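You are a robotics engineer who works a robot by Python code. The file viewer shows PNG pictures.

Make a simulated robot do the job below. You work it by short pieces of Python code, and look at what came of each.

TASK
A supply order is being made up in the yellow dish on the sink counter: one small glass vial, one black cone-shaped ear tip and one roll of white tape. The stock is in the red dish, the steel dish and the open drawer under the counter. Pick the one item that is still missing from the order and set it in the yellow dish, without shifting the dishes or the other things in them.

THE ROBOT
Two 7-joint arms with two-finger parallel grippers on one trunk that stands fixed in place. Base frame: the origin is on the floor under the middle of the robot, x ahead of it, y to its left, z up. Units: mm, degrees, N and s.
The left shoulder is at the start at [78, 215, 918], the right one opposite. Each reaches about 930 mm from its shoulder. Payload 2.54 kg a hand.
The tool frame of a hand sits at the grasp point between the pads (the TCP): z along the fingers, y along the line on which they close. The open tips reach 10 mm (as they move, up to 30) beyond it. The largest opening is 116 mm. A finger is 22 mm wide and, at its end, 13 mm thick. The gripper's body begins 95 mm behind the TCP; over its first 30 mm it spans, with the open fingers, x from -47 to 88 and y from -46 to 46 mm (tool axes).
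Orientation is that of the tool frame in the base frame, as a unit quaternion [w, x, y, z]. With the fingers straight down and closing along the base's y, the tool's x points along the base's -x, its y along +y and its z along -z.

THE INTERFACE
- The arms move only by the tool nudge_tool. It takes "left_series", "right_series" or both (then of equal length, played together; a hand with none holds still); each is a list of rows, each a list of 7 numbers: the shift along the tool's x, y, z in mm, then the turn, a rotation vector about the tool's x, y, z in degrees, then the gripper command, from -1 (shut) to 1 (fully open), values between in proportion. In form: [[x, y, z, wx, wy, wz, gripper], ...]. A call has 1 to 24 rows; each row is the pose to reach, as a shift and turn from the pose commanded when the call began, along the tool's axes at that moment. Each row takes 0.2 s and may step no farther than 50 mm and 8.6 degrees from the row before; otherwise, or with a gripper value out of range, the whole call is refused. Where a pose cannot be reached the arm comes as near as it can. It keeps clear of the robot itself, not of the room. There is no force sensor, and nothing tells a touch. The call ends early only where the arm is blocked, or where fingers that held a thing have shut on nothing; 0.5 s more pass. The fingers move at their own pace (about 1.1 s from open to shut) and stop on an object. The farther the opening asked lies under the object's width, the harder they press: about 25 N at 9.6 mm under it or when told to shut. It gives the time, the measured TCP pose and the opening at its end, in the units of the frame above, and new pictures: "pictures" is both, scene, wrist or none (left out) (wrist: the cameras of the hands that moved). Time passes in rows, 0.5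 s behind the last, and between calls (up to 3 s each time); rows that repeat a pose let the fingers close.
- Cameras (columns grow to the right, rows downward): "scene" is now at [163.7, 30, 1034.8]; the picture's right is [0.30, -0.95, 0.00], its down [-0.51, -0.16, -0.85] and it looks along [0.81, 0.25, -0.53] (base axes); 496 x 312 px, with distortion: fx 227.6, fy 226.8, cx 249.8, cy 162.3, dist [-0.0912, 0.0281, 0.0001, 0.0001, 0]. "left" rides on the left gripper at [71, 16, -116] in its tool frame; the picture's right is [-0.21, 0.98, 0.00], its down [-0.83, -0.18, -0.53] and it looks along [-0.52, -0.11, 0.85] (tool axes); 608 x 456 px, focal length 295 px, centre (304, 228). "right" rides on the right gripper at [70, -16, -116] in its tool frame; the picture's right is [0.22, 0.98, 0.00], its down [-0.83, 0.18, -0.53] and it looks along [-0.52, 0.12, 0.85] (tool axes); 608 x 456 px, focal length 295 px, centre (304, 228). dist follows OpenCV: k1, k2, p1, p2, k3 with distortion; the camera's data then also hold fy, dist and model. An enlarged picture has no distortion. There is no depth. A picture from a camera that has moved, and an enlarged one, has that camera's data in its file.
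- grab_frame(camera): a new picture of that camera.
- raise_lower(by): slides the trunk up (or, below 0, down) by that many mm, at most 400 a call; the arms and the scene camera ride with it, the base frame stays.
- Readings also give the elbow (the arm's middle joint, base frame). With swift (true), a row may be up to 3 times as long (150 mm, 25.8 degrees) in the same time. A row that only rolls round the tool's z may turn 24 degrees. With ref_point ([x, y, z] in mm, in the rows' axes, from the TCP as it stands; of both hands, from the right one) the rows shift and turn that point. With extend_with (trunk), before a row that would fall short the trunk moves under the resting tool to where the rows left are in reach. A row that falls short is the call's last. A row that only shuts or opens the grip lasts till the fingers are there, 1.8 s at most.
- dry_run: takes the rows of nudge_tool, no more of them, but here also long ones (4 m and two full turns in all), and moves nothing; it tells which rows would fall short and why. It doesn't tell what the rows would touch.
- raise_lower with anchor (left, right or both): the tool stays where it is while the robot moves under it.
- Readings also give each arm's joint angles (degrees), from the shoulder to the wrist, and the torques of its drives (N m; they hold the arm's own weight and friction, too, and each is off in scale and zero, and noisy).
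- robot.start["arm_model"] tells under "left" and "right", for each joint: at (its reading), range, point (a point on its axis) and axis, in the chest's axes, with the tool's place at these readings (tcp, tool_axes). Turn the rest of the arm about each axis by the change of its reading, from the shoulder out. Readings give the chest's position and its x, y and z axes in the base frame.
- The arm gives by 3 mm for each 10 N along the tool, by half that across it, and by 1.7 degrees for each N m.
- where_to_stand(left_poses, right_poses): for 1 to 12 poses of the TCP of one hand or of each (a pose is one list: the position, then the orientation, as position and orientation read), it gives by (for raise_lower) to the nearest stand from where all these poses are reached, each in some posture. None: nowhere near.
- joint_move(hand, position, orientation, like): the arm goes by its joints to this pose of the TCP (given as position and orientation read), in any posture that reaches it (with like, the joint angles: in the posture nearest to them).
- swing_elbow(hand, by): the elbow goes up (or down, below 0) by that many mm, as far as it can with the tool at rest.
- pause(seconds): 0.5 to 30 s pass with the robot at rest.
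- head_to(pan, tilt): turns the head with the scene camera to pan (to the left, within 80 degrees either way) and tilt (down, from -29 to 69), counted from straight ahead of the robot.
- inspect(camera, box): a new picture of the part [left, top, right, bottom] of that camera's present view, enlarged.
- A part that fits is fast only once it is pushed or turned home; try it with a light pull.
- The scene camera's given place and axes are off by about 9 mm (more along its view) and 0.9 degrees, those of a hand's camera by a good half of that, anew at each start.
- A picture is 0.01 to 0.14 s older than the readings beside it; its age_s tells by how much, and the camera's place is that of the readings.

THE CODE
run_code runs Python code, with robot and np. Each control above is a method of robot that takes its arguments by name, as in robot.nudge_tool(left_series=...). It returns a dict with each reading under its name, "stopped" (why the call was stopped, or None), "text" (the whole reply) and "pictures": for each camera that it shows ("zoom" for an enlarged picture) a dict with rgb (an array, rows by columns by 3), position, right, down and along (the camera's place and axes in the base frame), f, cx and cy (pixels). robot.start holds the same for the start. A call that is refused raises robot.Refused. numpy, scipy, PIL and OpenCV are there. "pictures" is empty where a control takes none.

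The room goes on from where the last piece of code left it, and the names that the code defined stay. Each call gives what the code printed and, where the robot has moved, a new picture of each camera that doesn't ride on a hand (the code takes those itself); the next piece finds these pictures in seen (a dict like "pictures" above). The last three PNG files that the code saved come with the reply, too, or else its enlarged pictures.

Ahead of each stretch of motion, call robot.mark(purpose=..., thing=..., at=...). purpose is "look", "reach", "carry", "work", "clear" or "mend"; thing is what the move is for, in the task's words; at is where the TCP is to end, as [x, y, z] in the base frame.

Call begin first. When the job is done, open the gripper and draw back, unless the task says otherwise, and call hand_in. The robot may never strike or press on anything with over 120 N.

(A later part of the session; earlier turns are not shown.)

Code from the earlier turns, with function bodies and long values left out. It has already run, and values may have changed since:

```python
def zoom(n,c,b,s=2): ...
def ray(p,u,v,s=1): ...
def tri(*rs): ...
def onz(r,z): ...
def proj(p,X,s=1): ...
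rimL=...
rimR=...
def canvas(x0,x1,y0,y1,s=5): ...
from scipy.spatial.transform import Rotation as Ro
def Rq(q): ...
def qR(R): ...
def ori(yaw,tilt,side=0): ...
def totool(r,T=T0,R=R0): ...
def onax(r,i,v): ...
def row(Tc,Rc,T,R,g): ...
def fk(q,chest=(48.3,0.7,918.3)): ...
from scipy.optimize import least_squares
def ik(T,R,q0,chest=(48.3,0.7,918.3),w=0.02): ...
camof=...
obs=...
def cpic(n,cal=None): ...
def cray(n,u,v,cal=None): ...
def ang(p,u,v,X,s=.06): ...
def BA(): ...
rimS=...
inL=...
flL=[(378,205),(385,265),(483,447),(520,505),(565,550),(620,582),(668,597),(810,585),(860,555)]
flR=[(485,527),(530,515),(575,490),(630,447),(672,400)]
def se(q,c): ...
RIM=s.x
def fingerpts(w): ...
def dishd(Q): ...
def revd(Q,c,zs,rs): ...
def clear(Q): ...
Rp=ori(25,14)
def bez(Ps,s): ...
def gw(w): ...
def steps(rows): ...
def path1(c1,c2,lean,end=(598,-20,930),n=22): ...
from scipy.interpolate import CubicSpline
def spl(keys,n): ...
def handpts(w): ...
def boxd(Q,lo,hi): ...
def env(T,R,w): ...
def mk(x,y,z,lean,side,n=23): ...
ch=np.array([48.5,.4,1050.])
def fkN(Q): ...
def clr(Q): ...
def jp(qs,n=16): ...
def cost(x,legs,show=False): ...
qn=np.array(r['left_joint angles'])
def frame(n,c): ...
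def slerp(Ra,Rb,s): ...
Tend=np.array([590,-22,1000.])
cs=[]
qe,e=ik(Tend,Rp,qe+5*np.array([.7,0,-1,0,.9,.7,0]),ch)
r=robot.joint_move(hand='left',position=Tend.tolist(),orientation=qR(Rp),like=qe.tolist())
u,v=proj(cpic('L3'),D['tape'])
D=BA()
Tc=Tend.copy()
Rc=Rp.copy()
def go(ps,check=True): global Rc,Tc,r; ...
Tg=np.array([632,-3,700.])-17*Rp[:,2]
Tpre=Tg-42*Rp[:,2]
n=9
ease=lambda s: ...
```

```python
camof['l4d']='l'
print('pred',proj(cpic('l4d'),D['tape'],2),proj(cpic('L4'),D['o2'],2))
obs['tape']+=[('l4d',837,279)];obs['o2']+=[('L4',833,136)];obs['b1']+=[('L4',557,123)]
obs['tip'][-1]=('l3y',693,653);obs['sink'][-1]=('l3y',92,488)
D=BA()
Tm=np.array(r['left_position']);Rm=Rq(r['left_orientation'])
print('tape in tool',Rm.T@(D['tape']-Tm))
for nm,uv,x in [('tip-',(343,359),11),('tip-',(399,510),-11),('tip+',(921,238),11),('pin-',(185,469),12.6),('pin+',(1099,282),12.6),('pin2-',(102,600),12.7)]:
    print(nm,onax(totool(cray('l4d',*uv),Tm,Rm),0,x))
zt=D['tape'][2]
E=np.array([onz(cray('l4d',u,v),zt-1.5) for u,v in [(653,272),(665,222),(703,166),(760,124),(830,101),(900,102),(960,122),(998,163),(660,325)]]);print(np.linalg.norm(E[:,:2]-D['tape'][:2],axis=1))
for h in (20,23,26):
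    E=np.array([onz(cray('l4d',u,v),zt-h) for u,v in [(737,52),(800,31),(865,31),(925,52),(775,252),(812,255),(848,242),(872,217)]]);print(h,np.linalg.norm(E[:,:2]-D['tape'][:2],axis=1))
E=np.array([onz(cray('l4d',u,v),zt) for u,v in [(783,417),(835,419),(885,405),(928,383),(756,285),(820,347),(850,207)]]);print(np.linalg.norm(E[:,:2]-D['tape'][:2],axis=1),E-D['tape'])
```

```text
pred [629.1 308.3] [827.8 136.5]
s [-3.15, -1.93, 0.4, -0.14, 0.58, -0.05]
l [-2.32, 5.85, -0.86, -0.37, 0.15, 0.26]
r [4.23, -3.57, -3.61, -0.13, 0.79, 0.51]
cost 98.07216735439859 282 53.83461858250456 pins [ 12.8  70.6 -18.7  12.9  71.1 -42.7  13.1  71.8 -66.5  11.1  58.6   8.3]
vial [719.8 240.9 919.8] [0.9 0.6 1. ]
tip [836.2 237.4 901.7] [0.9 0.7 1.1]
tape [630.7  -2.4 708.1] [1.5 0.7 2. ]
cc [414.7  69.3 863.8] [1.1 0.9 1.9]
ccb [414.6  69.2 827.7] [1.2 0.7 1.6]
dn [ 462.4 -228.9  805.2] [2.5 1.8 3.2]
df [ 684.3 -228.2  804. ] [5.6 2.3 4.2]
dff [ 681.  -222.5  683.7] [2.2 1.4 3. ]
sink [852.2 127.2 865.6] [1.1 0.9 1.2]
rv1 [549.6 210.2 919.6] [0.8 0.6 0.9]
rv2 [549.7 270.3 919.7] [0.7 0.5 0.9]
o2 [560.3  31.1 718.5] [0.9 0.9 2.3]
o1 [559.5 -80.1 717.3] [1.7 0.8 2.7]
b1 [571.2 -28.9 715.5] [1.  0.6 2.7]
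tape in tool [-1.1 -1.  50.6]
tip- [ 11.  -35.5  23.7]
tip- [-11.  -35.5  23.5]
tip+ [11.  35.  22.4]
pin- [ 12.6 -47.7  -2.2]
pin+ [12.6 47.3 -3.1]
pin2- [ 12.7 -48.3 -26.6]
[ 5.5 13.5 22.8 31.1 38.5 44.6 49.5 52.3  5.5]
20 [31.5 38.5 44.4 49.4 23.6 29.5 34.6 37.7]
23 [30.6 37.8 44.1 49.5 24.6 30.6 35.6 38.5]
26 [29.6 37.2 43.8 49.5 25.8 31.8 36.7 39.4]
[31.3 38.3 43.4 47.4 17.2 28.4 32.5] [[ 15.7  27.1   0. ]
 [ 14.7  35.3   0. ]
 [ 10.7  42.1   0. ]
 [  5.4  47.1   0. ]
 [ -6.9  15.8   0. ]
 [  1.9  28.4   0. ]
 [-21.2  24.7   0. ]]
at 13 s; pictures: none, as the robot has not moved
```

```python
obs['tape']=obs['tape'][:-1]
D=BA()
zoom('l4e','left',[290,95,430,200]);camof['l4e']='l'
frame('R3','right')
print(proj(cpic('l4e'),onz(cray('l4d',837,279),D['tape'][2]),2))
zt=D['tape'][2]
def circ(E):
    s=least_squares(lambda c:np.linalg.norm(E[:,:2]-c[:2],axis=1)-c[2],[*E[:,:2].mean(0),20]);return s.x,round(s.fun.std(),2)
core4=[(747,287),(757,253),(788,219),(830,201),(872,200),(905,215),(921,238),(915,300),(887,332),(845,351),(803,353),(767,335)]
core3=[(553,467),(561,431),(585,408),(612,402),(640,407),(665,429),(676,463),(668,500),(645,526),(615,533),(585,526),(562,500)]
print('core now',circ(np.array([onz(cray('l4d',*p),zt) for p in core4])),'before',circ(np.array([onz(cray('l3d',*p),zt) for p in core3])))
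C=np.r_[circ(np.array([onz(cray('l4d',*p),zt) for p in core4]))[0][:2],zt]
E=np.array([onz(cray('l4d',u,v),zt-1.5) for u,v in [(653,272),(665,222),(703,166),(760,124),(830,101),(900,102),(960,122),(998,163),(660,325)]]);print(np.linalg.norm(E[:,:2]-C[:2],axis=1))
for h in (20,23,26):
    E=np.array([onz(cray('l4d',u,v),zt-h) for u,v in [(737,52),(800,31),(865,31),(925,52),(775,252),(812,255),(848,242),(872,217)]]);print(h,np.linalg.norm(E[:,:2]-C[:2],axis=1))
E=np.array([onz(cray('l4d',u,v),zt) for u,v in [(783,417),(835,419),(885,405),(928,383),(756,285),(820,347),(850,207)]]);print(np.linalg.norm(E[:,:2]-C[:2],axis=1),E-C)
print('counter edge',[onz(cray('L3',*p),863.8) for p in [(917,0),(770,300),(650,545)]],[onz(cray('l3d',*p),827.7) for p in [(1213,470),(1022,910)]],[onz(cray('L4',*p),827.7) for p in [(1030,752),(1215,670)]])
print('wall top',[onz(cray('L4',*p),804) for p in [(10,708),(600,722),(890,730)]],[onz(cray('L3',*p),804) for p in [(160,233),(715,331)]])
```

```text
s [-3.04, -2.12, 0.29, -0.15, 0.59, -0.06]
l [-2.09, 6.05, -0.86, -0.37, 0.08, 0.23]
r [4.3, -3.35, -3.63, -0.13, 0.75, 0.51]
cost 20.680129734647416 279 2.4882018897388787 pins [ 12.6  70.6 -18.8  12.7  71.2 -42.7  12.8  71.9 -66.6  11.   58.4   7.8]
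vial [720.1 240.6 919.8] [0.9 0.6 1.1]
tip [836.5 237.1 901.8] [0.9 0.7 1.1]
tape [632.1  -3.1 706.8] [1.2 0.6 1.7]
cc [415.   69.2 863.9] [1.2 0.9 2. ]
ccb [415.   69.1 827.5] [1.2 0.7 1.6]
dn [ 462.6 -229.2  805.3] [2.5 1.8 3.2]
df [ 684.7 -228.6  804.1] [5.6 2.3 4.2]
dff [ 681.  -222.8  684.1] [2.3 1.4 3.1]
sink [852.3 126.8 865.9] [1.1 0.8 1.3]
rv1 [549.8 210.  919.7] [0.8 0.6 0.9]
rv2 [549.8 270.1 919.8] [0.7 0.5 0.9]
o2 [560.4  30.8 719.2] [0.9 0.9 2.4]
o1 [559.5 -80.4 717.8] [1.7 0.7 2.7]
b1 [571.3 -29.1 715.7] [1.  0.5 2.6]
l4e {'position': array([524.2, -34.8, 854.3]), 'right': array([-0.2,  1. ,  0.1]), 'down': array([0.7, 0.1, 0.7]), 'along': array([ 0.7,  0.2, -0.7]), 'f': 1280.4, 'cx': 60.8, 'cy': 577.6, 'age_s': 0.095} (456, 608, 3)
[545.  601.4]
core now (array([622. ,  25. ,  12.9]), np.float64(0.17)) before (array([632.5,  -2.4,  13. ]), np.float64(0.19))
[26.1 26.3 26.5 26.6 26.6 26.5 26.7 26.2 26.1]
20 [27.9 27.6 27.3 27.1  9.7  8.9  9.1  9.6]
23 [26.4 26.2 26.1 26.4 11.1 11.  11.1 11. ]
26 [25.  24.7 24.9 25.7 12.7 13.  13.1 12.6]
[25.7 26.1 25.7 25.5 11.5 11.8 11.7] [[ 25.7   0.3   0. ]
 [ 24.7   8.6   0. ]
 [ 20.6  15.4   0. ]
 [ 15.3  20.4   0. ]
 [  2.9 -11.1   0. ]
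 [ 11.7   1.6   0. ]
 [-11.5  -2.1   0. ]]
counter edge [array([510.1,  69.7, 863.8]), array([624.2,  69.1, 863.8]), array([820.7,  68.1, 863.8])] [array([573.9,  68.9, 827.7]), array([648.7,  69.1, 827.7])] [array([625.9,  69.1, 827.7]), array([589.9,  70.4, 827.7])]
wall top [array([ 680.1, -129.2,  804. ]), array([681. ,  -0.5, 804. ]), array([682.4,  85.3, 804. ])] [array([ 680.9, -222. ,  804. ]), array([681.7,  75.2, 804. ])]
at 13 s; pictures: l4e.png, R3.png
```

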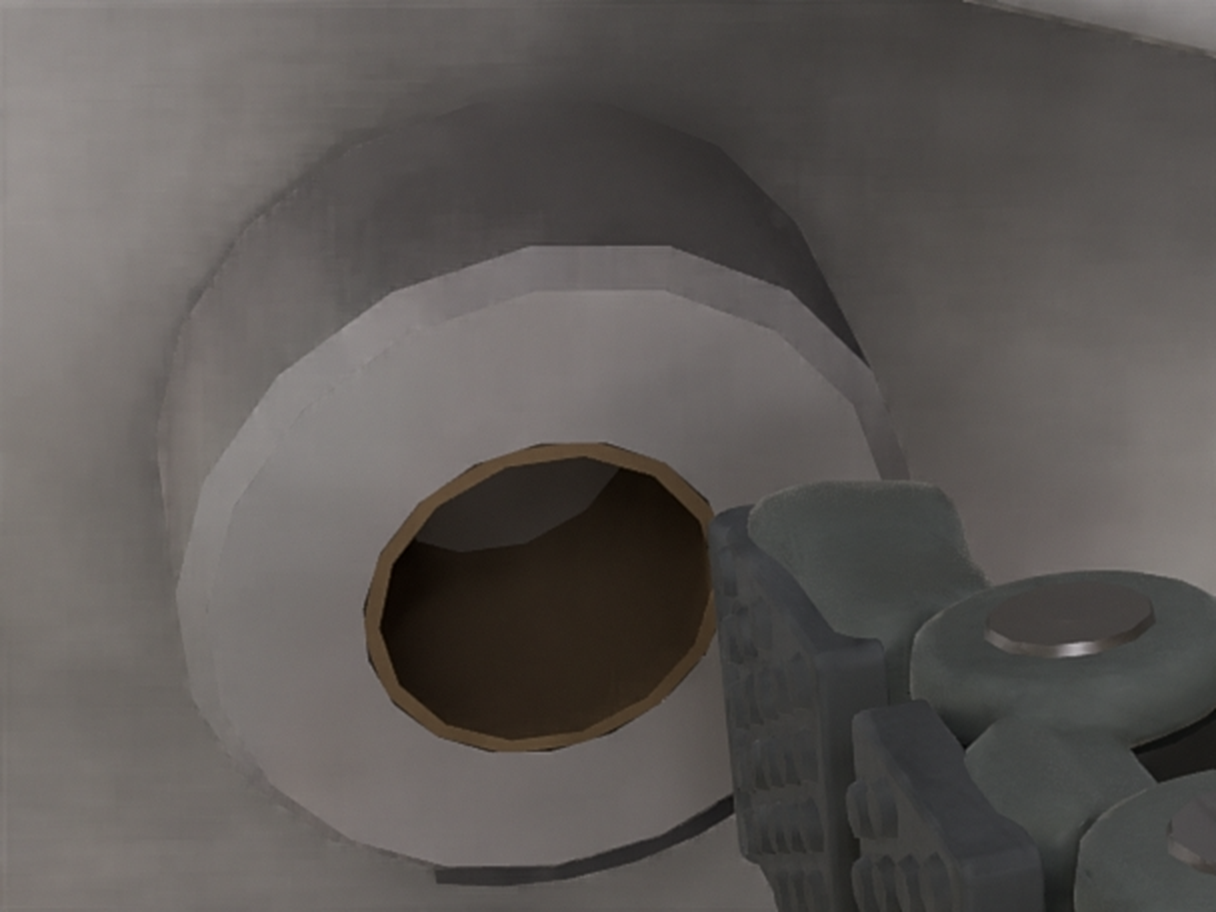

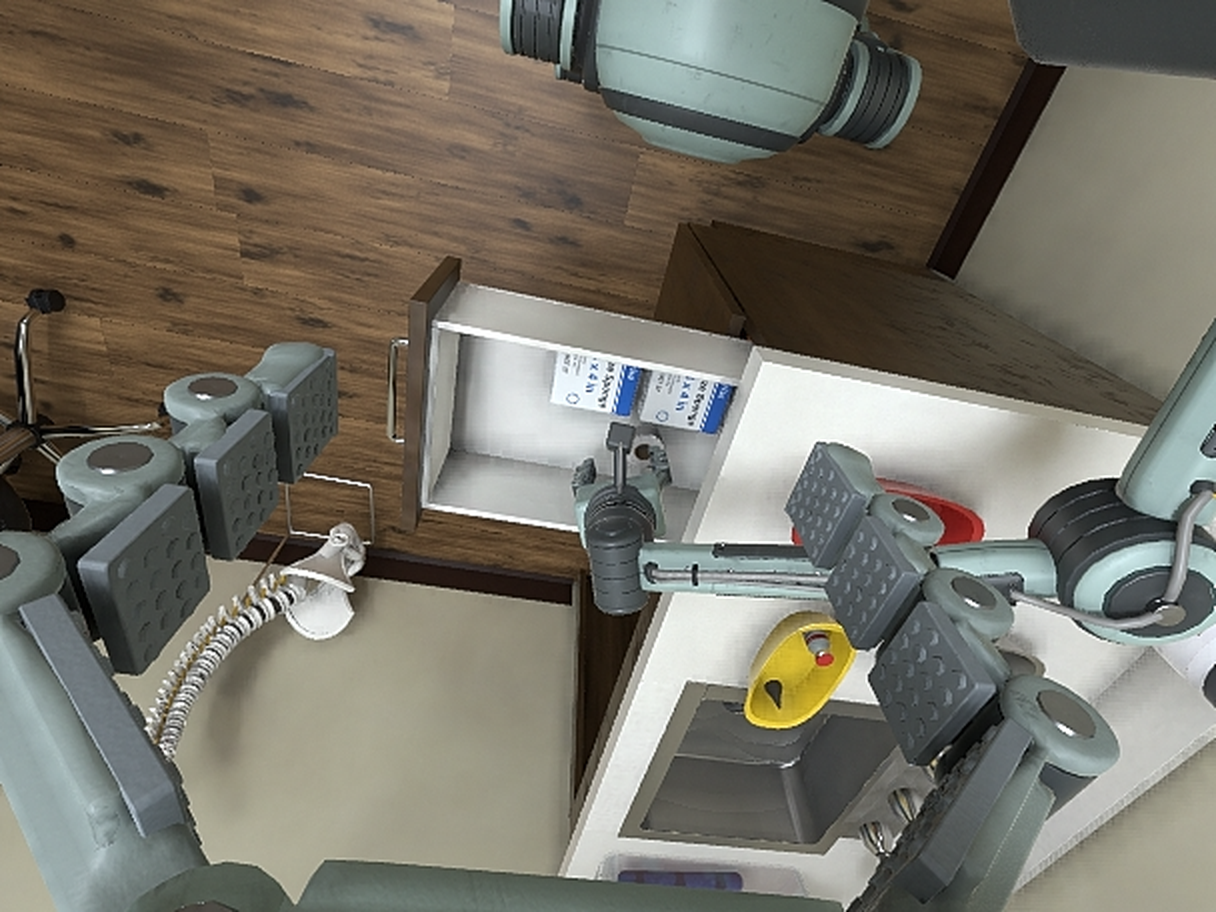

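```python
print('screws',[onax(totool(cray('s2h',*p)),1,-46) for p in [(541,107),(604,121),(540,216),(603,224),(612,170),(520,170),(575,92),(590,252)]])
print('screws',[onax(totool(cray('s2h',*p)),1,-42) for p in [(541,107),(604,121),(612,170)]])
print('wrist',[onax(totool(cray('s2h',*p)),0,0) for p in [(385,40),(570,40)]])
print('pack2 edge',[onz(cray('L4',*p),715) for p in [(712,168),(850,200),(1040,240)]],[onz(cray('r2d',*p),715) for p in [(530,395),(840,450)]])
def handmodel(w,bx):
    f=fingerpts(w)+[0,0,24]
    b=np.array([(x,y,z) for x in(-bx,0,bx) for y in(-46,0,46) for z in np.arange(-95,-156,-5)])
    c=np.array([(36*np.cos(a),36*np.sin(a),z) for a in np.radians(np.arange(0,360,20)) for z in np.arange(-150,-260,-10)])
    return np.vstack([f,b,c])
def pickpose(yaw,t,sd):
    R=ori(yaw,t)@Ro.from_euler('x',-sd,degrees=True).as_matrix()
    return np.array([622,25,700.5])-19*R[:,2],R
for yaw in [15,25,32,40]:
  for t in [14,17]:
    for sd in [0,4,7]:
        T,R=pickpose(yaw,t,sd);Q=T+handmodel(66,27)@R.T;Q2=T+handmodel(66,47)@R.T
        print(yaw,t,sd,R[:,2]*10,'counter %.1f (%.1f) pack %.1f wall %.1f'%(boxd(Q,(415,69,827),(1500,745,864)),boxd(Q2,(415,69,827),(1500,745,864)),boxd(Q,(470,-110,683),(575,220,719)),boxd(Q2,(680,-230,683),(690,220,805))))
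```

```text
screws [array([  22.7,  -46. , -143.1]), array([ -10.5,  -46. , -142.8]), array([  22.3,  -46. , -109.6]), array([ -11.1,  -46. , -109.5]), array([ -15.5,  -46. , -127.5]), array([  32.6,  -46. , -122.8]), array([   5.4,  -46. , -150. ]), array([  -4.3,  -46. , -100. ])]
screws [array([  17.6,  -42. , -144.3]), array([ -16.1,  -42. , -144. ]), array([ -21.2,  -42. , -128.4])]
wrist [array([   0. ,   43.6, -181.9]), array([   0. ,  -39.6, -168.1])]
pack2 edge [array([573.6,   8. , 715. ]), array([573.9,  44.9, 715. ]), array([573.4, 101.8, 715. ])] [array([573.7,   8.5, 715. ]), array([573.1, 100.1, 715. ])]
15 14 0 [ 2.3  0.6 -9.7] counter 0.6 (0.0) pack 16.3 wall 33.6
15 14 4 [ 2.2  1.3 -9.7] counter 8.7 (3.3) pack 16.5 wall 29.4
15 14 7 [ 2.   1.8 -9.6] counter 14.8 (9.0) pack 16.9 wall 26.2
15 17 0 [ 2.8  0.8 -9.6] counter 2.3 (0.0) pack 15.1 wall 35.3
15 17 4 [ 2.6  1.4 -9.5] counter 10.4 (4.7) pack 15.3 wall 34.5
15 17 7 [ 2.5  1.9 -9.5] counter 16.4 (10.7) pack 15.4 wall 31.9
25 14 0 [ 2.2  1.  -9.7] counter 3.9 (0.0) pack 9.0 wall 28.3
25 14 4 [ 1.9  1.7 -9.7] counter 11.5 (2.8) pack 9.3 wall 23.0
25 14 7 [ 1.7  2.1 -9.6] counter 17.0 (8.1) pack 10.1 wall 18.8
25 17 0 [ 2.6  1.2 -9.6] counter 6.7 (0.0) pack 7.8 wall 28.5
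25 17 4 [ 2.3  1.9 -9.5] counter 14.2 (5.2) pack 8.1 wall 27.8
25 17 7 [ 2.1  2.3 -9.5] counter 19.6 (10.9) pack 8.9 wall 23.9
32 14 0 [ 2.1  1.3 -9.7] counter 7.0 (0.0) pack 4.3 wall 23.7
32 14 4 [ 1.7  1.9 -9.7] counter 14.0 (3.1) pack 5.1 wall 19.5
32 14 7 [ 1.4  2.3 -9.6] counter 19.0 (8.1) pack 5.8 wall 14.9
32 17 0 [ 2.5  1.5 -9.6] counter 10.5 (0.0) pack 3.5 wall 24.2
32 17 4 [ 2.1  2.1 -9.5] counter 17.4 (6.2) pack 3.9 wall 23.1
32 17 7 [ 1.8  2.6 -9.5] counter 22.4 (11.6) pack 4.8 wall 19.3
40 14 0 [ 1.9  1.6 -9.7] counter 11.2 (0.0) pack 0.0 wall 18.5
40 14 4 [ 1.4  2.1 -9.7] counter 17.4 (4.2) pack 1.3 wall 16.7
40 14 7 [ 1.1  2.5 -9.6] counter 21.8 (8.8) pack 2.0 wall 12.2
40 17 0 [ 2.2  1.9 -9.6] counter 15.3 (2.2) pack 0.0 wall 19.3
40 17 4 [ 1.8  2.4 -9.5] counter 21.4 (8.1) pack 0.6 wall 17.8
40 17 7 [ 1.4  2.8 -9.5] counter 25.9 (13.1) pack 0.8 wall 15.3
at 13 s; pictures: none, as the robot has not moved
```

```python
Tg,Rg=pickpose(22,16,5)
off=np.array([.6,-1.3,.2]) # steady tracking error, partly compensated
n=8;ps=[]
for i in range(1,n+1):
    s=i/n;ps.append((bez([Tc,Tg+off-46*Rg[:,2],Tg+off-40*Rg[:,2],Tg+off-12*Rg[:,2],Tg+off],s),slerp(Rc,Rg,min(1,2.2*s)),gw(70)))
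cl=[]
for T,R,g in ps:
    Q=T-off+handmodel(70,27)@R.T
    cl.append([boxd(Q,(415,69,827),(1500,745,864)),boxd(Q,(470,-110,683),(575,220,719)),revd(Q,C,[683,707],[26.5,26.5])])
print(np.array(cl));assert np.min(cl)>4
robot.mark(purpose='reach',thing='roll of white tape',at=Tg.tolist())
go(ps)
zoom('l5d','left',[170,110,450,320]);camof['l5d']='l';print(proj(cpic('l5d'),C,2))
zoom('r5d','right',[260,190,400,295]);camof['r5d']='r'
```

```text
[[22.1 21.8 26.6]
 [17.8 20.5 27.2]
 [17.  18.6 25.6]
 [19.4 16.2 20.4]
 [18.1 14.  14.1]
 [16.1 13.8  9.5]
 [14.5 11.   8.2]
 [14.1  9.9  8. ]]
steps (np.float64(9.9), np.float64(1.5))
clock: 14.9
left_position: [617.9, 20.1, 719.3]
left_orientation: [0.129, -0.193, 0.97, 0.067]
left_width: 68.9
left_joint angles: [91.0, 12.1, -108.9, 80.6, 77.8, -77.1, 94.6]
left_joint torques: [18.79, 0.55, 7.83, -0.36, -0.48, 0.23, -0.03]
left_elbow: [423.5, 270.8, 1047.0]
right_position: [315.5, -106.8, 1229.0]
right_orientation: [0.001, 0.001, 1.0, 0.002]
right_width: 116.0
right_joint angles: [148.0, 34.6, -87.1, 96.4, -34.0, 115.1, -103.1]
right_joint torques: [9.7, -2.45, 5.03, -5.42, 0.26, -0.14, 0.07]
right_elbow: [237.3, -397.5, 1301.6]
left joints allow a turn about the tool's z of: [260.0, -80.0]
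trunk travel left (down, up): [-287.0, 2.0]
chest position: [48.5, 0.9, 1049.0]
chest axes: [[1.0, 0.0, -0.0001], [0.0, 1.0, 0.0], [0.0001, 0.0, 1.0]]
head pan, tilt: [47.9, 4.9]
err [-0.5 -0.1  0.4] [-0.2 -0.1 -0.2]
l5d {'position': array([525.1, -11. , 812.4]), 'right': array([-0.2,  1. ,  0.1]), 'down': array([0.7, 0. , 0.7]), 'along': array([ 0.7,  0.2, -0.7]), 'f': 640.2, 'cx': 291.0, 'cy': 256.2, 'age_s': 0.089} (456, 608, 3)
[613.8 378.2]
r5d {'position': array([ 246.1, -121.4, 1345.7]), 'right': array([-0.2,  1. ,  0. ]), 'down': array([0.8, 0.2, 0.5]), 'along': array([ 0.5,  0.1, -0.8]), 'f': 1280.4, 'cx': 191.1, 'cy': 165.0, 'age_s': 0.094} (456, 608, 3)
at 15 s; pictures: scene, l5d.png, r5d.png
```

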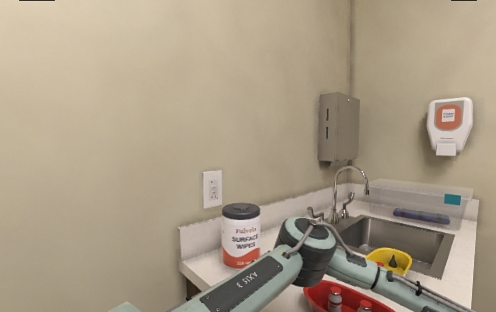

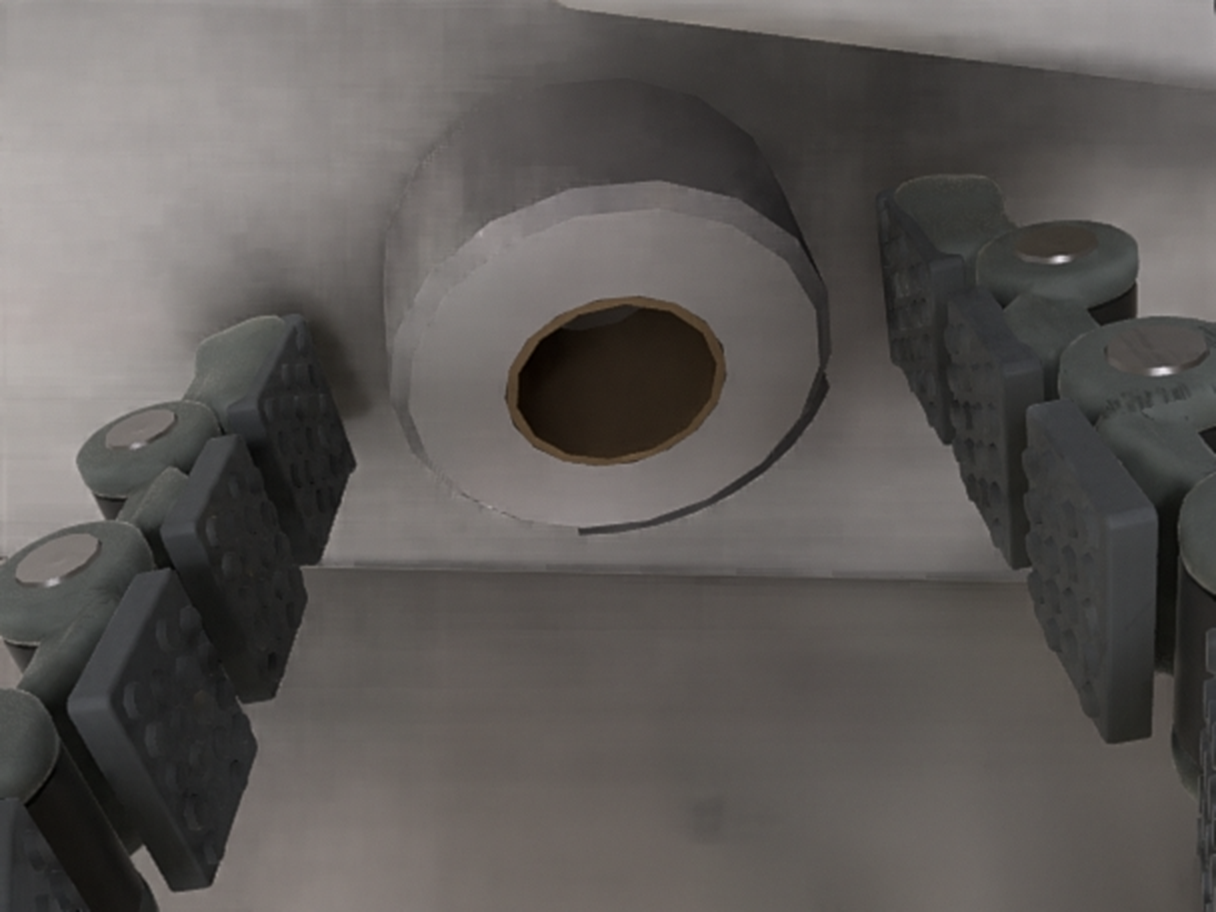

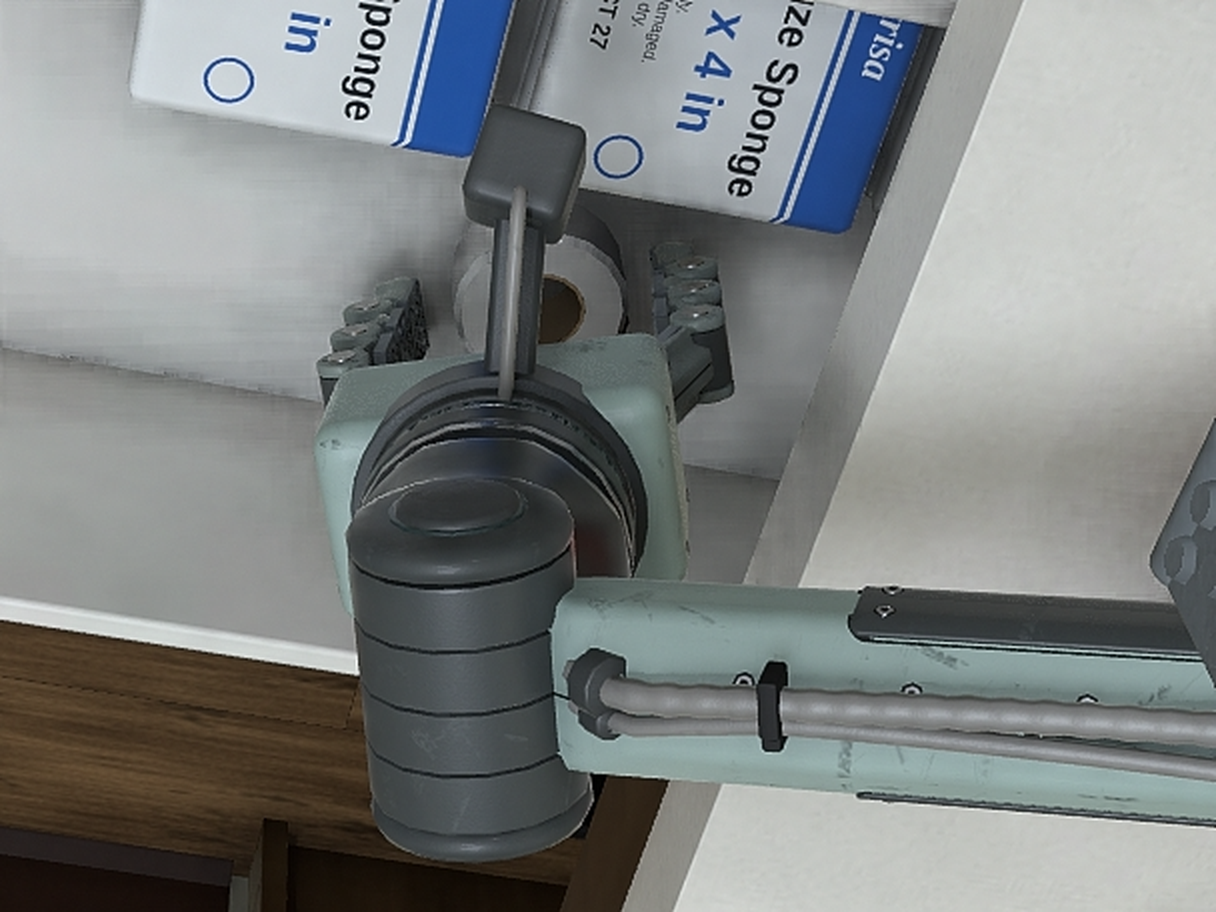

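```python
robot.mark(purpose='reach',thing='roll of white tape',at=Tg.tolist())
GW=gw(43)
go([(Tc,Rc,GW)])
zoom('l6d','left',[170,110,450,320]);camof['l6d']='l'
```

```text
steps (np.float64(0.0), np.float64(0.0))
clock: 15.6
left_position: [617.9, 20.0, 719.6]
left_orientation: [0.129, -0.193, 0.97, 0.066]
left_width: 49.1
left_joint angles: [91.0, 12.1, -108.9, 80.6, 77.8, -77.1, 94.6]
left_joint torques: [18.55, 0.65, 7.65, -0.83, -0.29, 0.11, -0.11]
left_elbow: [423.5, 270.8, 1047.0]
right_position: [315.3, -106.8, 1229.1]
right_orientation: [0.001, 0.001, 1.0, 0.002]
right_width: 116.0
right_joint angles: [148.0, 34.6, -87.1, 96.4, -33.9, 115.1, -103.1]
right_joint torques: [9.73, -2.4, 5.07, -5.39, 0.24, -0.15, 0.06]
right_elbow: [237.3, -397.5, 1301.6]
left joints allow a turn about the tool's z of: [260.0, -80.0]
trunk travel left (down, up): [-287.0, 2.0]
chest position: [48.3, 0.9, 1049.0]
chest axes: [[1.0, 0.0, 0.0001], [0.0, 1.0, 0.0], [-0.0001, 0.0, 1.0]]
head pan, tilt: [47.9, 4.9]
err [-0.5 -0.2  0.7] [-0.3 -0.1 -0.2]
l6d {'position': array([525. , -11.1, 812.6]), 'right': array([-0.2,  1. ,  0.1]), 'down': array([0.7, 0. , 0.7]), 'along': array([ 0.7,  0.2, -0.7]), 'f': 640.2, 'cx': 291.0, 'cy': 256.2, 'age_s': 0.103} (456, 608, 3)
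at 16 s; pictures: scene, l6d.png
```

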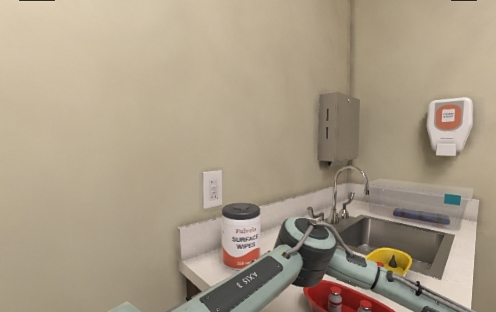

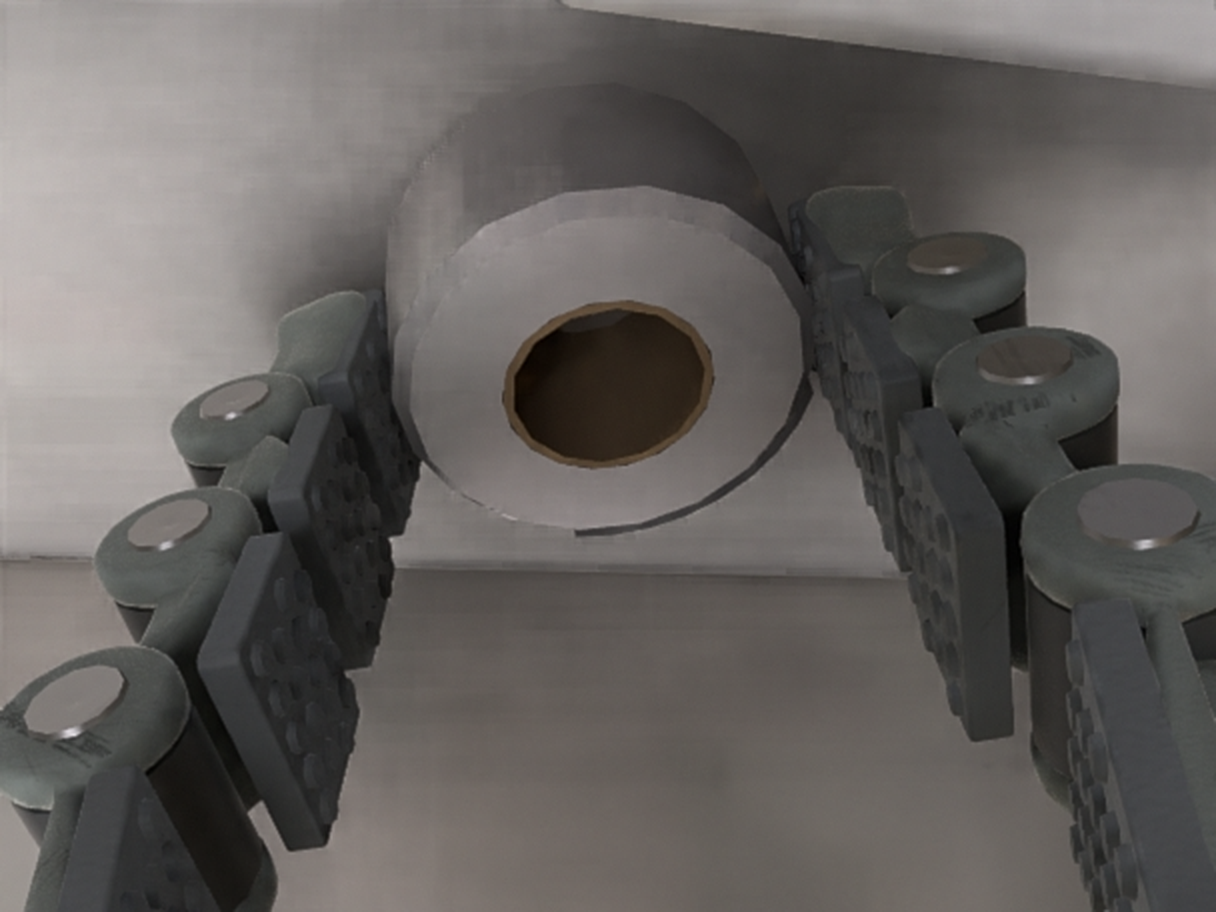

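```python
rimL3=[(468,700),(471,655),(500,607),(545,556),(615,490),(700,400),(800,312),(900,243),(990,190),(497,733),(560,750),(640,754),(720,748),(810,722),(900,680),(1000,618),(1100,545),(1200,458)]
rimL2=[(338,660),(343,595),(362,550),(400,523),(450,517),(510,526),(580,551),(645,583),(692,620),(718,675),(724,725),(712,780),(688,835),(655,878),(615,891),(565,890),(500,873),(430,840),(380,800),(346,745)]
rr=[cray('ly',*p) for p in rimL]+[cray('ry',*p) for p in rimR]+[cray('s2y',*p) for p in rimS]+[cray('l3y',*p) for p in rimL3]+[cray('l2a',*p) for p in rimL2]
s=least_squares(lambda x:se(np.array([onz(r,x[6]) for r in rr]),x[:6]),RIM);RIM=s.x;print('rim',RIM,s.fun.std())
s=least_squares(lambda x:se(np.array([onz(cray('ly',*p),RIM[6]) for p in inL]),np.r_[RIM[:3],x]),[90,46,2.6]);RIN=s.x;print('inner',RIN,s.fun.std())
rr=[cray('ly',*p) for p in flL]+[cray('ry',*p) for p in flR]+[cray('l3y',*p) for p in [(710,524),(790,492),(860,448),(930,390),(1015,315)]]+[cray('r2y',*p) for p in [(480,595),(650,610),(710,575),(770,515)]]
s=least_squares(lambda x:se(np.array([onz(r,x[2]) for r in rr]),np.r_[RIM[:3],x[:2],RIM[5]]),[72,37,863]);FL=s.x;print('floor',FL,s.fun.std())
Tm=np.array(r['left_position']);Rm=Rq(r['left_orientation'])
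for nm,uv,x in [('tip-',(381,291),11),('tip+',(789,207),11),('pin-',(233,397),12.6),('pin+',(950,252),12.6),('kn-',(172,425),10),('kn+',(1025,262),10)]:
    print(nm,onax(totool(cray('l6d',*uv),Tm,Rm),0,x))
top=Rm.T@(onz(cray('l6d',608,387),706.8)-Tm);bot=top+Rm.T@[0,0,-23.6];print('top',top,'bot',bot)
for yaw in [50,55,58,62]:
    for t in [14,16]:
        R=ori(yaw,t);best=None
        for x in range(776,792,1):
            for y in np.arange(234,245,.5):
                T=np.array([x,y,FL[2]+1])-R@bot
                c=clear(T+(fingerpts(58)+[0,0,26.5])@R.T)
                if best is None or c.min()>best[0]:best=(c.min(),x,y,c,T,np.linalg.norm(T-R[:,2]*235-[78.5,215.5,1050]))
        print(yaw,t,best[1:])
```

```text
rim [778.3 238.8  -1.5  98.   51.1   2.7 902.9] 0.9612827201929119
inner [87.2 45.6  2.7] 0.733950639728953
floor [ 71.6  37.5 868. ] 0.48175780834633314
tip- [ 11.  -23.4  22.8]
tip+ [11.  25.1 21.9]
pin- [ 12.6 -35.4  -2.4]
pin+ [12.6 37.3 -3. ]
kn- [ 10.  -43.7  -0.4]
kn+ [10.  44.3 -3. ]
top [-3.1  1.  14.3] bot [ 3.4 -0.9 36.9]
50 14 (776, np.float64(241.0), array([ 3.2,  4.3, 20. ]), array([771.7, 237.3, 905.7]), np.float64(662.3551907462352))
50 16 (781, np.float64(242.0), array([ 3. ,  6.4, 15.8]), array([775.9, 237.3, 905.5]), np.float64(661.3842736968925))
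55 14 (783, np.float64(241.5), array([ 5.4,  5.4, 11. ]), array([779.1, 237.4, 905.7]), np.float64(673.6356062676807))
55 16 (786, np.float64(242.5), array([5. , 6.2, 8.5]), array([781.3, 237.4, 905.5]), np.float64(671.3622340069387))
58 14 (786, np.float64(242.0), array([6.5, 6.3, 6.7]), array([782.3, 237.7, 905.7]), np.float64(679.3394277702208))
58 16 (787, np.float64(243.5), array([5.6, 5.7, 5.7]), array([782.6, 238.1, 905.5]), np.float64(675.4828692886603))
62 14 (785, np.float64(244.5), array([6. , 4.7, 5.1]), array([781.6, 240. , 905.7]), np.float64(682.051282486391))
62 16 (787, np.float64(243.5), array([7.8, 4.3, 4.1]), array([783. , 237.8, 905.5]), np.float64(679.8739001679841))
at 16 s; pictures: none, as the robot has not moved
```

```python
Rd=ori(57,15);Td=np.array([781.5,237.5,905.5]);Th=np.array([778,235,964.])
K=np.array([Tc,Tc+[-4,-14,55],(612,-12,850),(640,8,935),(715,125,978),Th])
d=np.r_[0,np.cumsum(np.linalg.norm(np.diff(K,axis=0),axis=1))];cs=CubicSpline(d,K,bc_type='natural')
n=19;ps=[]
for i in range(1,n+1):
    s=i/n;s=.25*s+.75*(3*s*s-2*s**3);a=np.clip((s-.25)/.75,0,1)
    ps.append((cs(s*d[-1]),slerp(Rc,Rd,ease(a)),GW))
ring=np.array([top+[27*np.cos(a),27*np.sin(a),0] for a in np.arange(0,6.3,.4)]+[bot+[27*np.cos(a),27*np.sin(a),8] for a in np.arange(0,6.3,.4)])
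cl=[]
for T,R,g in ps:
    Q=T+np.vstack([handmodel(52,27),ring])@R.T
    cl.append([*T,boxd(Q,(415,69,827),(1500,745,864)),boxd(Q,(495,135,861),(605,345,920)),boxd(Q,(680,187,861),(877,290,903)),clear(Q)[1]])
cl=np.array(cl);print(cl);assert cl[:,3:].min()>10
robot.mark(purpose='carry',thing='roll of white tape',at=Td.tolist())
go(ps)
frame('L7','left');zoom('l7d','left',[150,80,470,320]);camof['l7d']='l'
zoom('r7y','right',[335,290,445,372]);camof['r7y']='r'
```

```text
[[617.8  18.  728.2  16.7  86.9 158.3 193.2]
 [616.8  14.4 742.9  20.2  87.7 159.7 196.8]
 [615.4   9.4 762.3  22.3  91.2 164.  201.9]
 [613.3   2.7 785.7  25.1  95.1 168.2 208.7]
 [611.3  -5.1 812.6  28.2  98.6 169.2 216.6]
 [611.4 -11.3 842.8  33.9 100.3 170.2 222. ]
 [616.5 -11.9 876.2  37.5 100.8 168.8 220.8]
 [627.3  -4.8 909.8  41.6  94.7 159.2 210.8]
 [642.2  10.7 938.5  43.1  86.3 142.3 194.8]
 [659.7  34.1 958.6  50.9  77.1 121.7 170. ]
 [678.3  63.  970.7  56.6  69.   95.9 138.8]
 [697.   94.1 976.6  61.   72.   69.6 106.2]
 [714.7 124.6 978.   62.5  85.3  46.5  75.9]
 [730.6 152.2 976.8  61.4  98.3  32.   51. ]
 [744.6 176.5 974.1  58.8 108.6  23.1  31.8]
 [756.5 197.2 971.   55.6 117.4  17.2  20.8]
 [766.1 214.2 968.   52.7 124.9  13.7  18.5]
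 [773.4 227.  965.6  50.3 130.7  11.3  21.8]
 [778.  235.  964.   48.7 134.4   9.7  26.5]]
Traceback (most recent call last):
  File "code34", line 13, in <module>
    cl=np.array(cl);print(cl);assert cl[:,3:].min()>10
                                     ^^^^^^^^^^^^^^^^^
AssertionError
at 16 s; pictures: none, as the robot has not moved
```

```python
robot.mark(purpose='carry',thing='roll of white tape',at=Td.tolist())
go(ps)
frame('L7','left');zoom('l7d','left',[150,80,470,320]);camof['l7d']='l'
zoom('r7y','right',[335,290,445,372]);camof['r7y']='r'
```

```text
steps (np.float64(36.8), np.float64(4.2))
clock: 19.9
left_position: [777.5, 234.1, 963.3]
left_orientation: [0.114, -0.47, 0.873, 0.062]
left_width: 49.1
left_joint angles: [103.7, 9.7, -99.1, 25.4, 87.6, -94.8, 70.6]
left_joint torques: [22.76, 1.06, 3.3, -1.31, -0.45, 0.51, -0.01]
left_elbow: [415.6, 256.2, 1129.0]
right_position: [315.5, -106.9, 1229.0]
right_orientation: [0.001, 0.001, 1.0, 0.002]
right_width: 116.0
right_joint angles: [147.9, 34.7, -87.1, 96.7, -34.0, 114.9, -103.1]
right_joint torques: [9.44, -2.52, 5.0, -5.46, 0.24, -0.14, 0.06]
right_elbow: [233.9, -397.9, 1304.0]
left joints allow a turn about the tool's z of: [240.0, -100.0]
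trunk travel left (down, up): [-287.0, 2.0]
chest position: [48.1, -0.8, 1052.1]
chest axes: [[1.0, 0.0, -0.0001], [0.0, 1.0, 0.0001], [0.0001, -0.0001, 1.0]]
head pan, tilt: [47.9, 4.9]
err [-0.5 -0.9 -0.7] [-0.   0.1 -0.4]
l7d {'position': array([ 711.7,  161.7, 1057.8]), 'right': array([-0.7,  0.7,  0.1]), 'down': array([0.5, 0.5, 0.7]), 'along': array([ 0.5,  0.5, -0.7]), 'f': 560.2, 'cx': 292.6, 'cy': 281.2, 'age_s': 0.074} (456, 608, 3)
r7y {'position': array([ 246.1, -121.5, 1345.7]), 'right': array([-0.2,  1. ,  0. ]), 'down': array([0.8, 0.2, 0.5]), 'along': array([ 0.5,  0.1, -0.8]), 'f': 1629.6, 'cx': -171.3, 'cy': -341.3, 'age_s': 0.079} (456, 608, 3)
at 20 s; pictures: scene, L7.png, l7d.png, r7y.png
```

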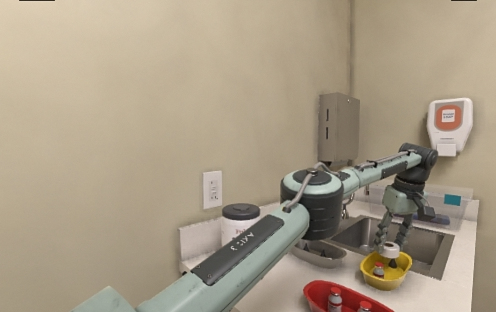

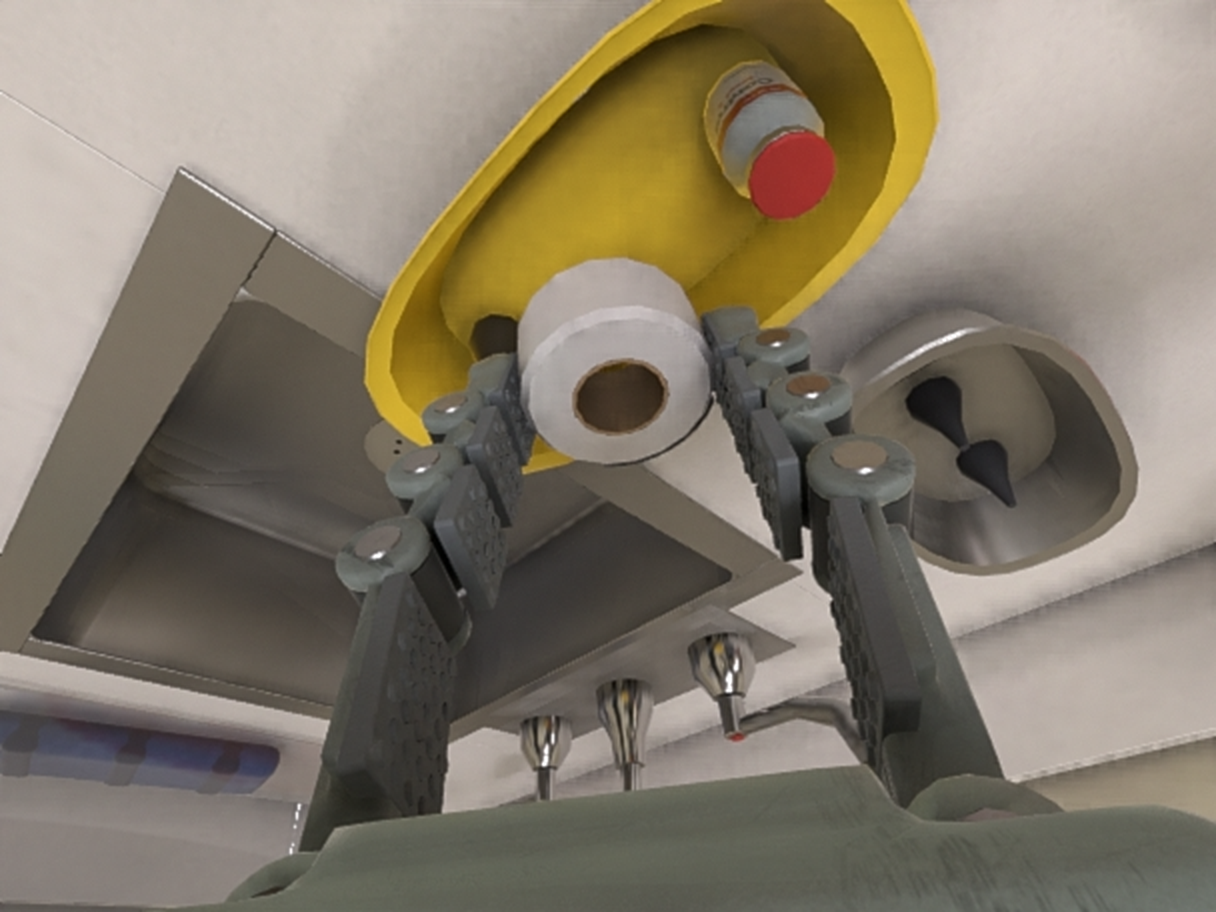

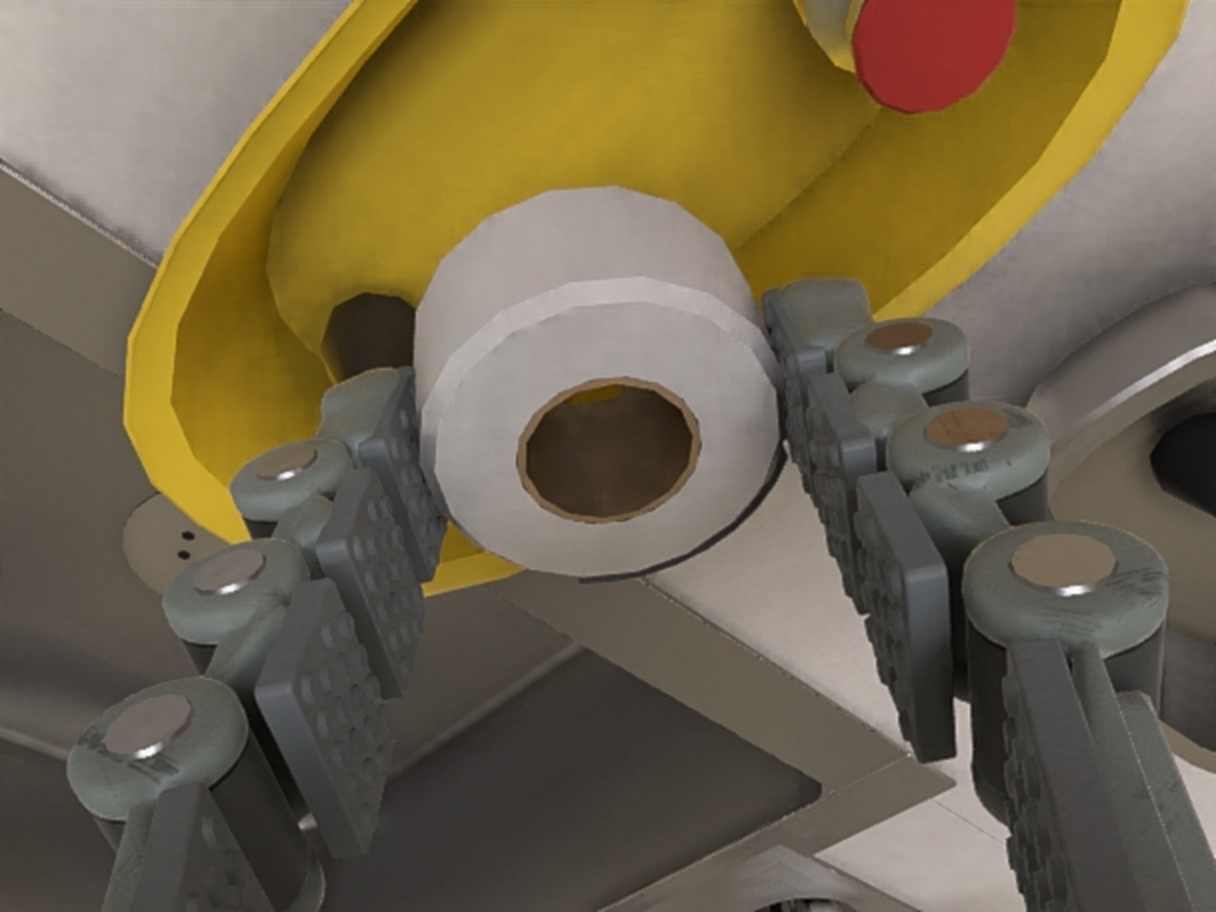

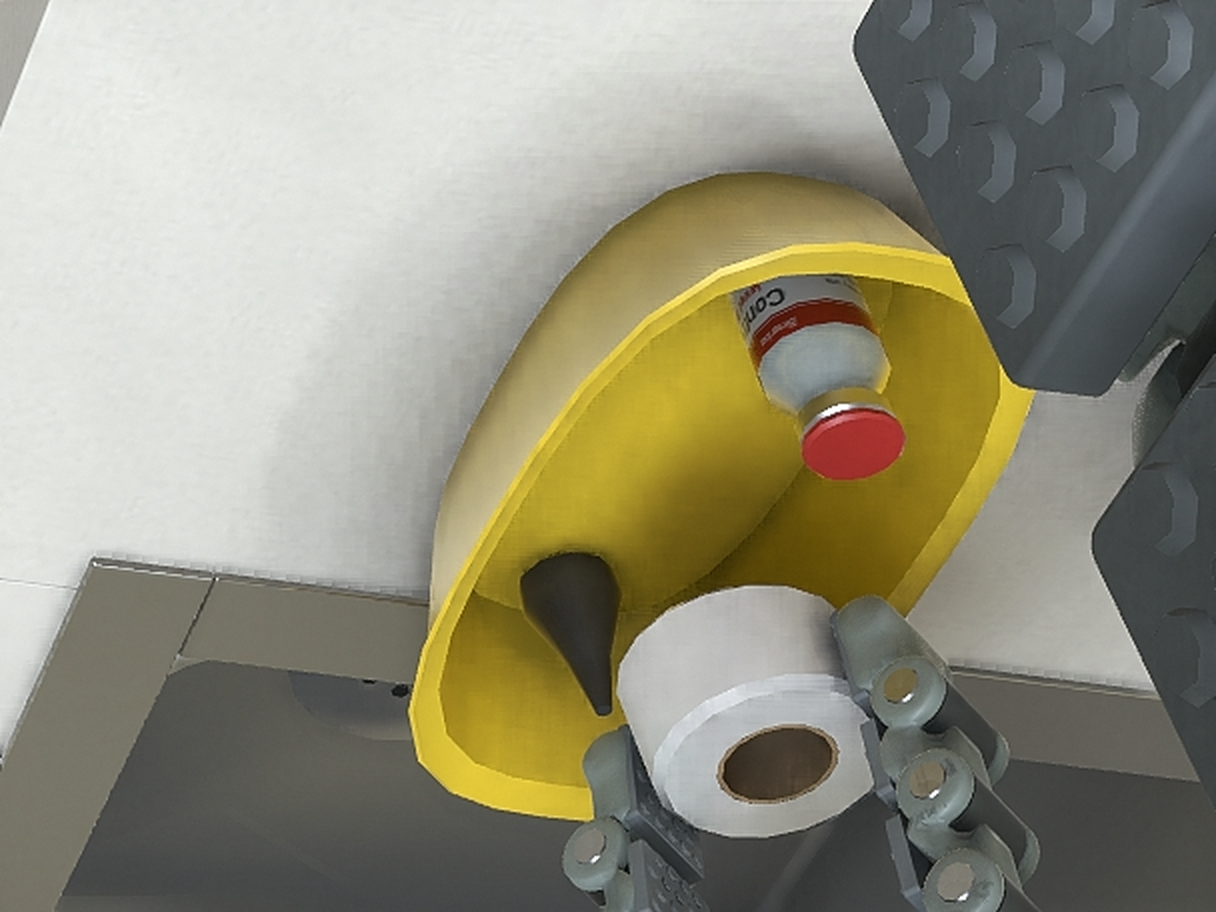

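```python
Tm=np.array(r['left_position']);Rm=Rq(r['left_orientation'])
print('vial',onz(cray('L7',792,175),D['vial'][2]),D['vial'],'sink',onz(cray('L7',180,167),D['sink'][2]),D['sink'])
print('rim res',se(np.array([onz(cray('L7',*p),RIM[6]) for p in [(654,0),(560,80),(460,190),(392,285),(364,380),(938,110),(920,180),(870,250),(800,312)]]),RIM[:6]))
for nm,a,b in [('tape',(608,450),(779,765)),('pin-',(286,460),(588,846)),('pin+',(898,335),(901,684)),('pin2+',(966,426),(927,778))]:
    X,e=tri(cray('l7d',*a),cray('r7y',*b));print(nm,X,e,Rm.T@(X-Tm))
# tape pose in the tool from its core circle
core7=[(516,457),(524,424),(550,399),(590,380),(630,377),(667,387),(692,410),(701,440),(695,472),(668,502),(630,520),(590,523),(552,513),(526,490)]
coreR=[(719,772),(728,752),(752,734),(785,725),(815,729),(834,743),(838,760),(826,783),(800,799),(768,805),(740,800),(724,788)]
rr=[cray('l7d',*p) for p in core7]+[cray('r7y',*p) for p in coreR]
def f(x):
    nn=np.array([x[3],x[4],1]);return [np.linalg.norm(o+d*((x[:3]-o)@nn)/(d@nn)-x[:3])-x[5] for o,d in rr]
s=least_squares(f,[780,238,950,0,0,13]);print('tape top',s.x[:3],np.degrees(s.x[3:5]),s.x[5],np.std(s.fun))
zoom('s7y','scene',[345,225,440,295]);camof['s7y']='s'
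```

```text
vial [719.7 240.9 919.8] [720.1 240.6 919.8] sink [852.  128.1 865.9] [852.3 126.8 865.9]
rim res [-1.7 -1.3 -0.7 -0.9 -0.7 -0.8  0.8  1.3  0.2]
tape [778.1 237.7 952.9] [0.1 0.1] [-0.6  1.5 10.9]
pin- [802.  204.7 959.3] [0.6 0.6] [ 11.7 -36.6   1. ]
pin+ [740.2 245.3 959.5] [0.2 0.2] [11.8 37.3  0.9]
pin2+ [736.2 240.4 982.8] [0.3 0.3] [ 11.9  37.9 -23.3]
tape top [778.7 238.3 952.6] [-3.9 -0.1] 12.198618433091484 0.1996834884638667
s7y {'position': array([ 138.2,   77.5, 1217.2]), 'right': array([ 0.7, -0.7, -0. ]), 'down': array([-0.1, -0.1, -1. ]), 'along': array([ 0.7,  0.7, -0.1]), 'f': 902.3, 'cx': -349.8, 'cy': -255.1, 'age_s': 0.096} (312, 496, 3)
at 20 s; pictures: s7y.png
```

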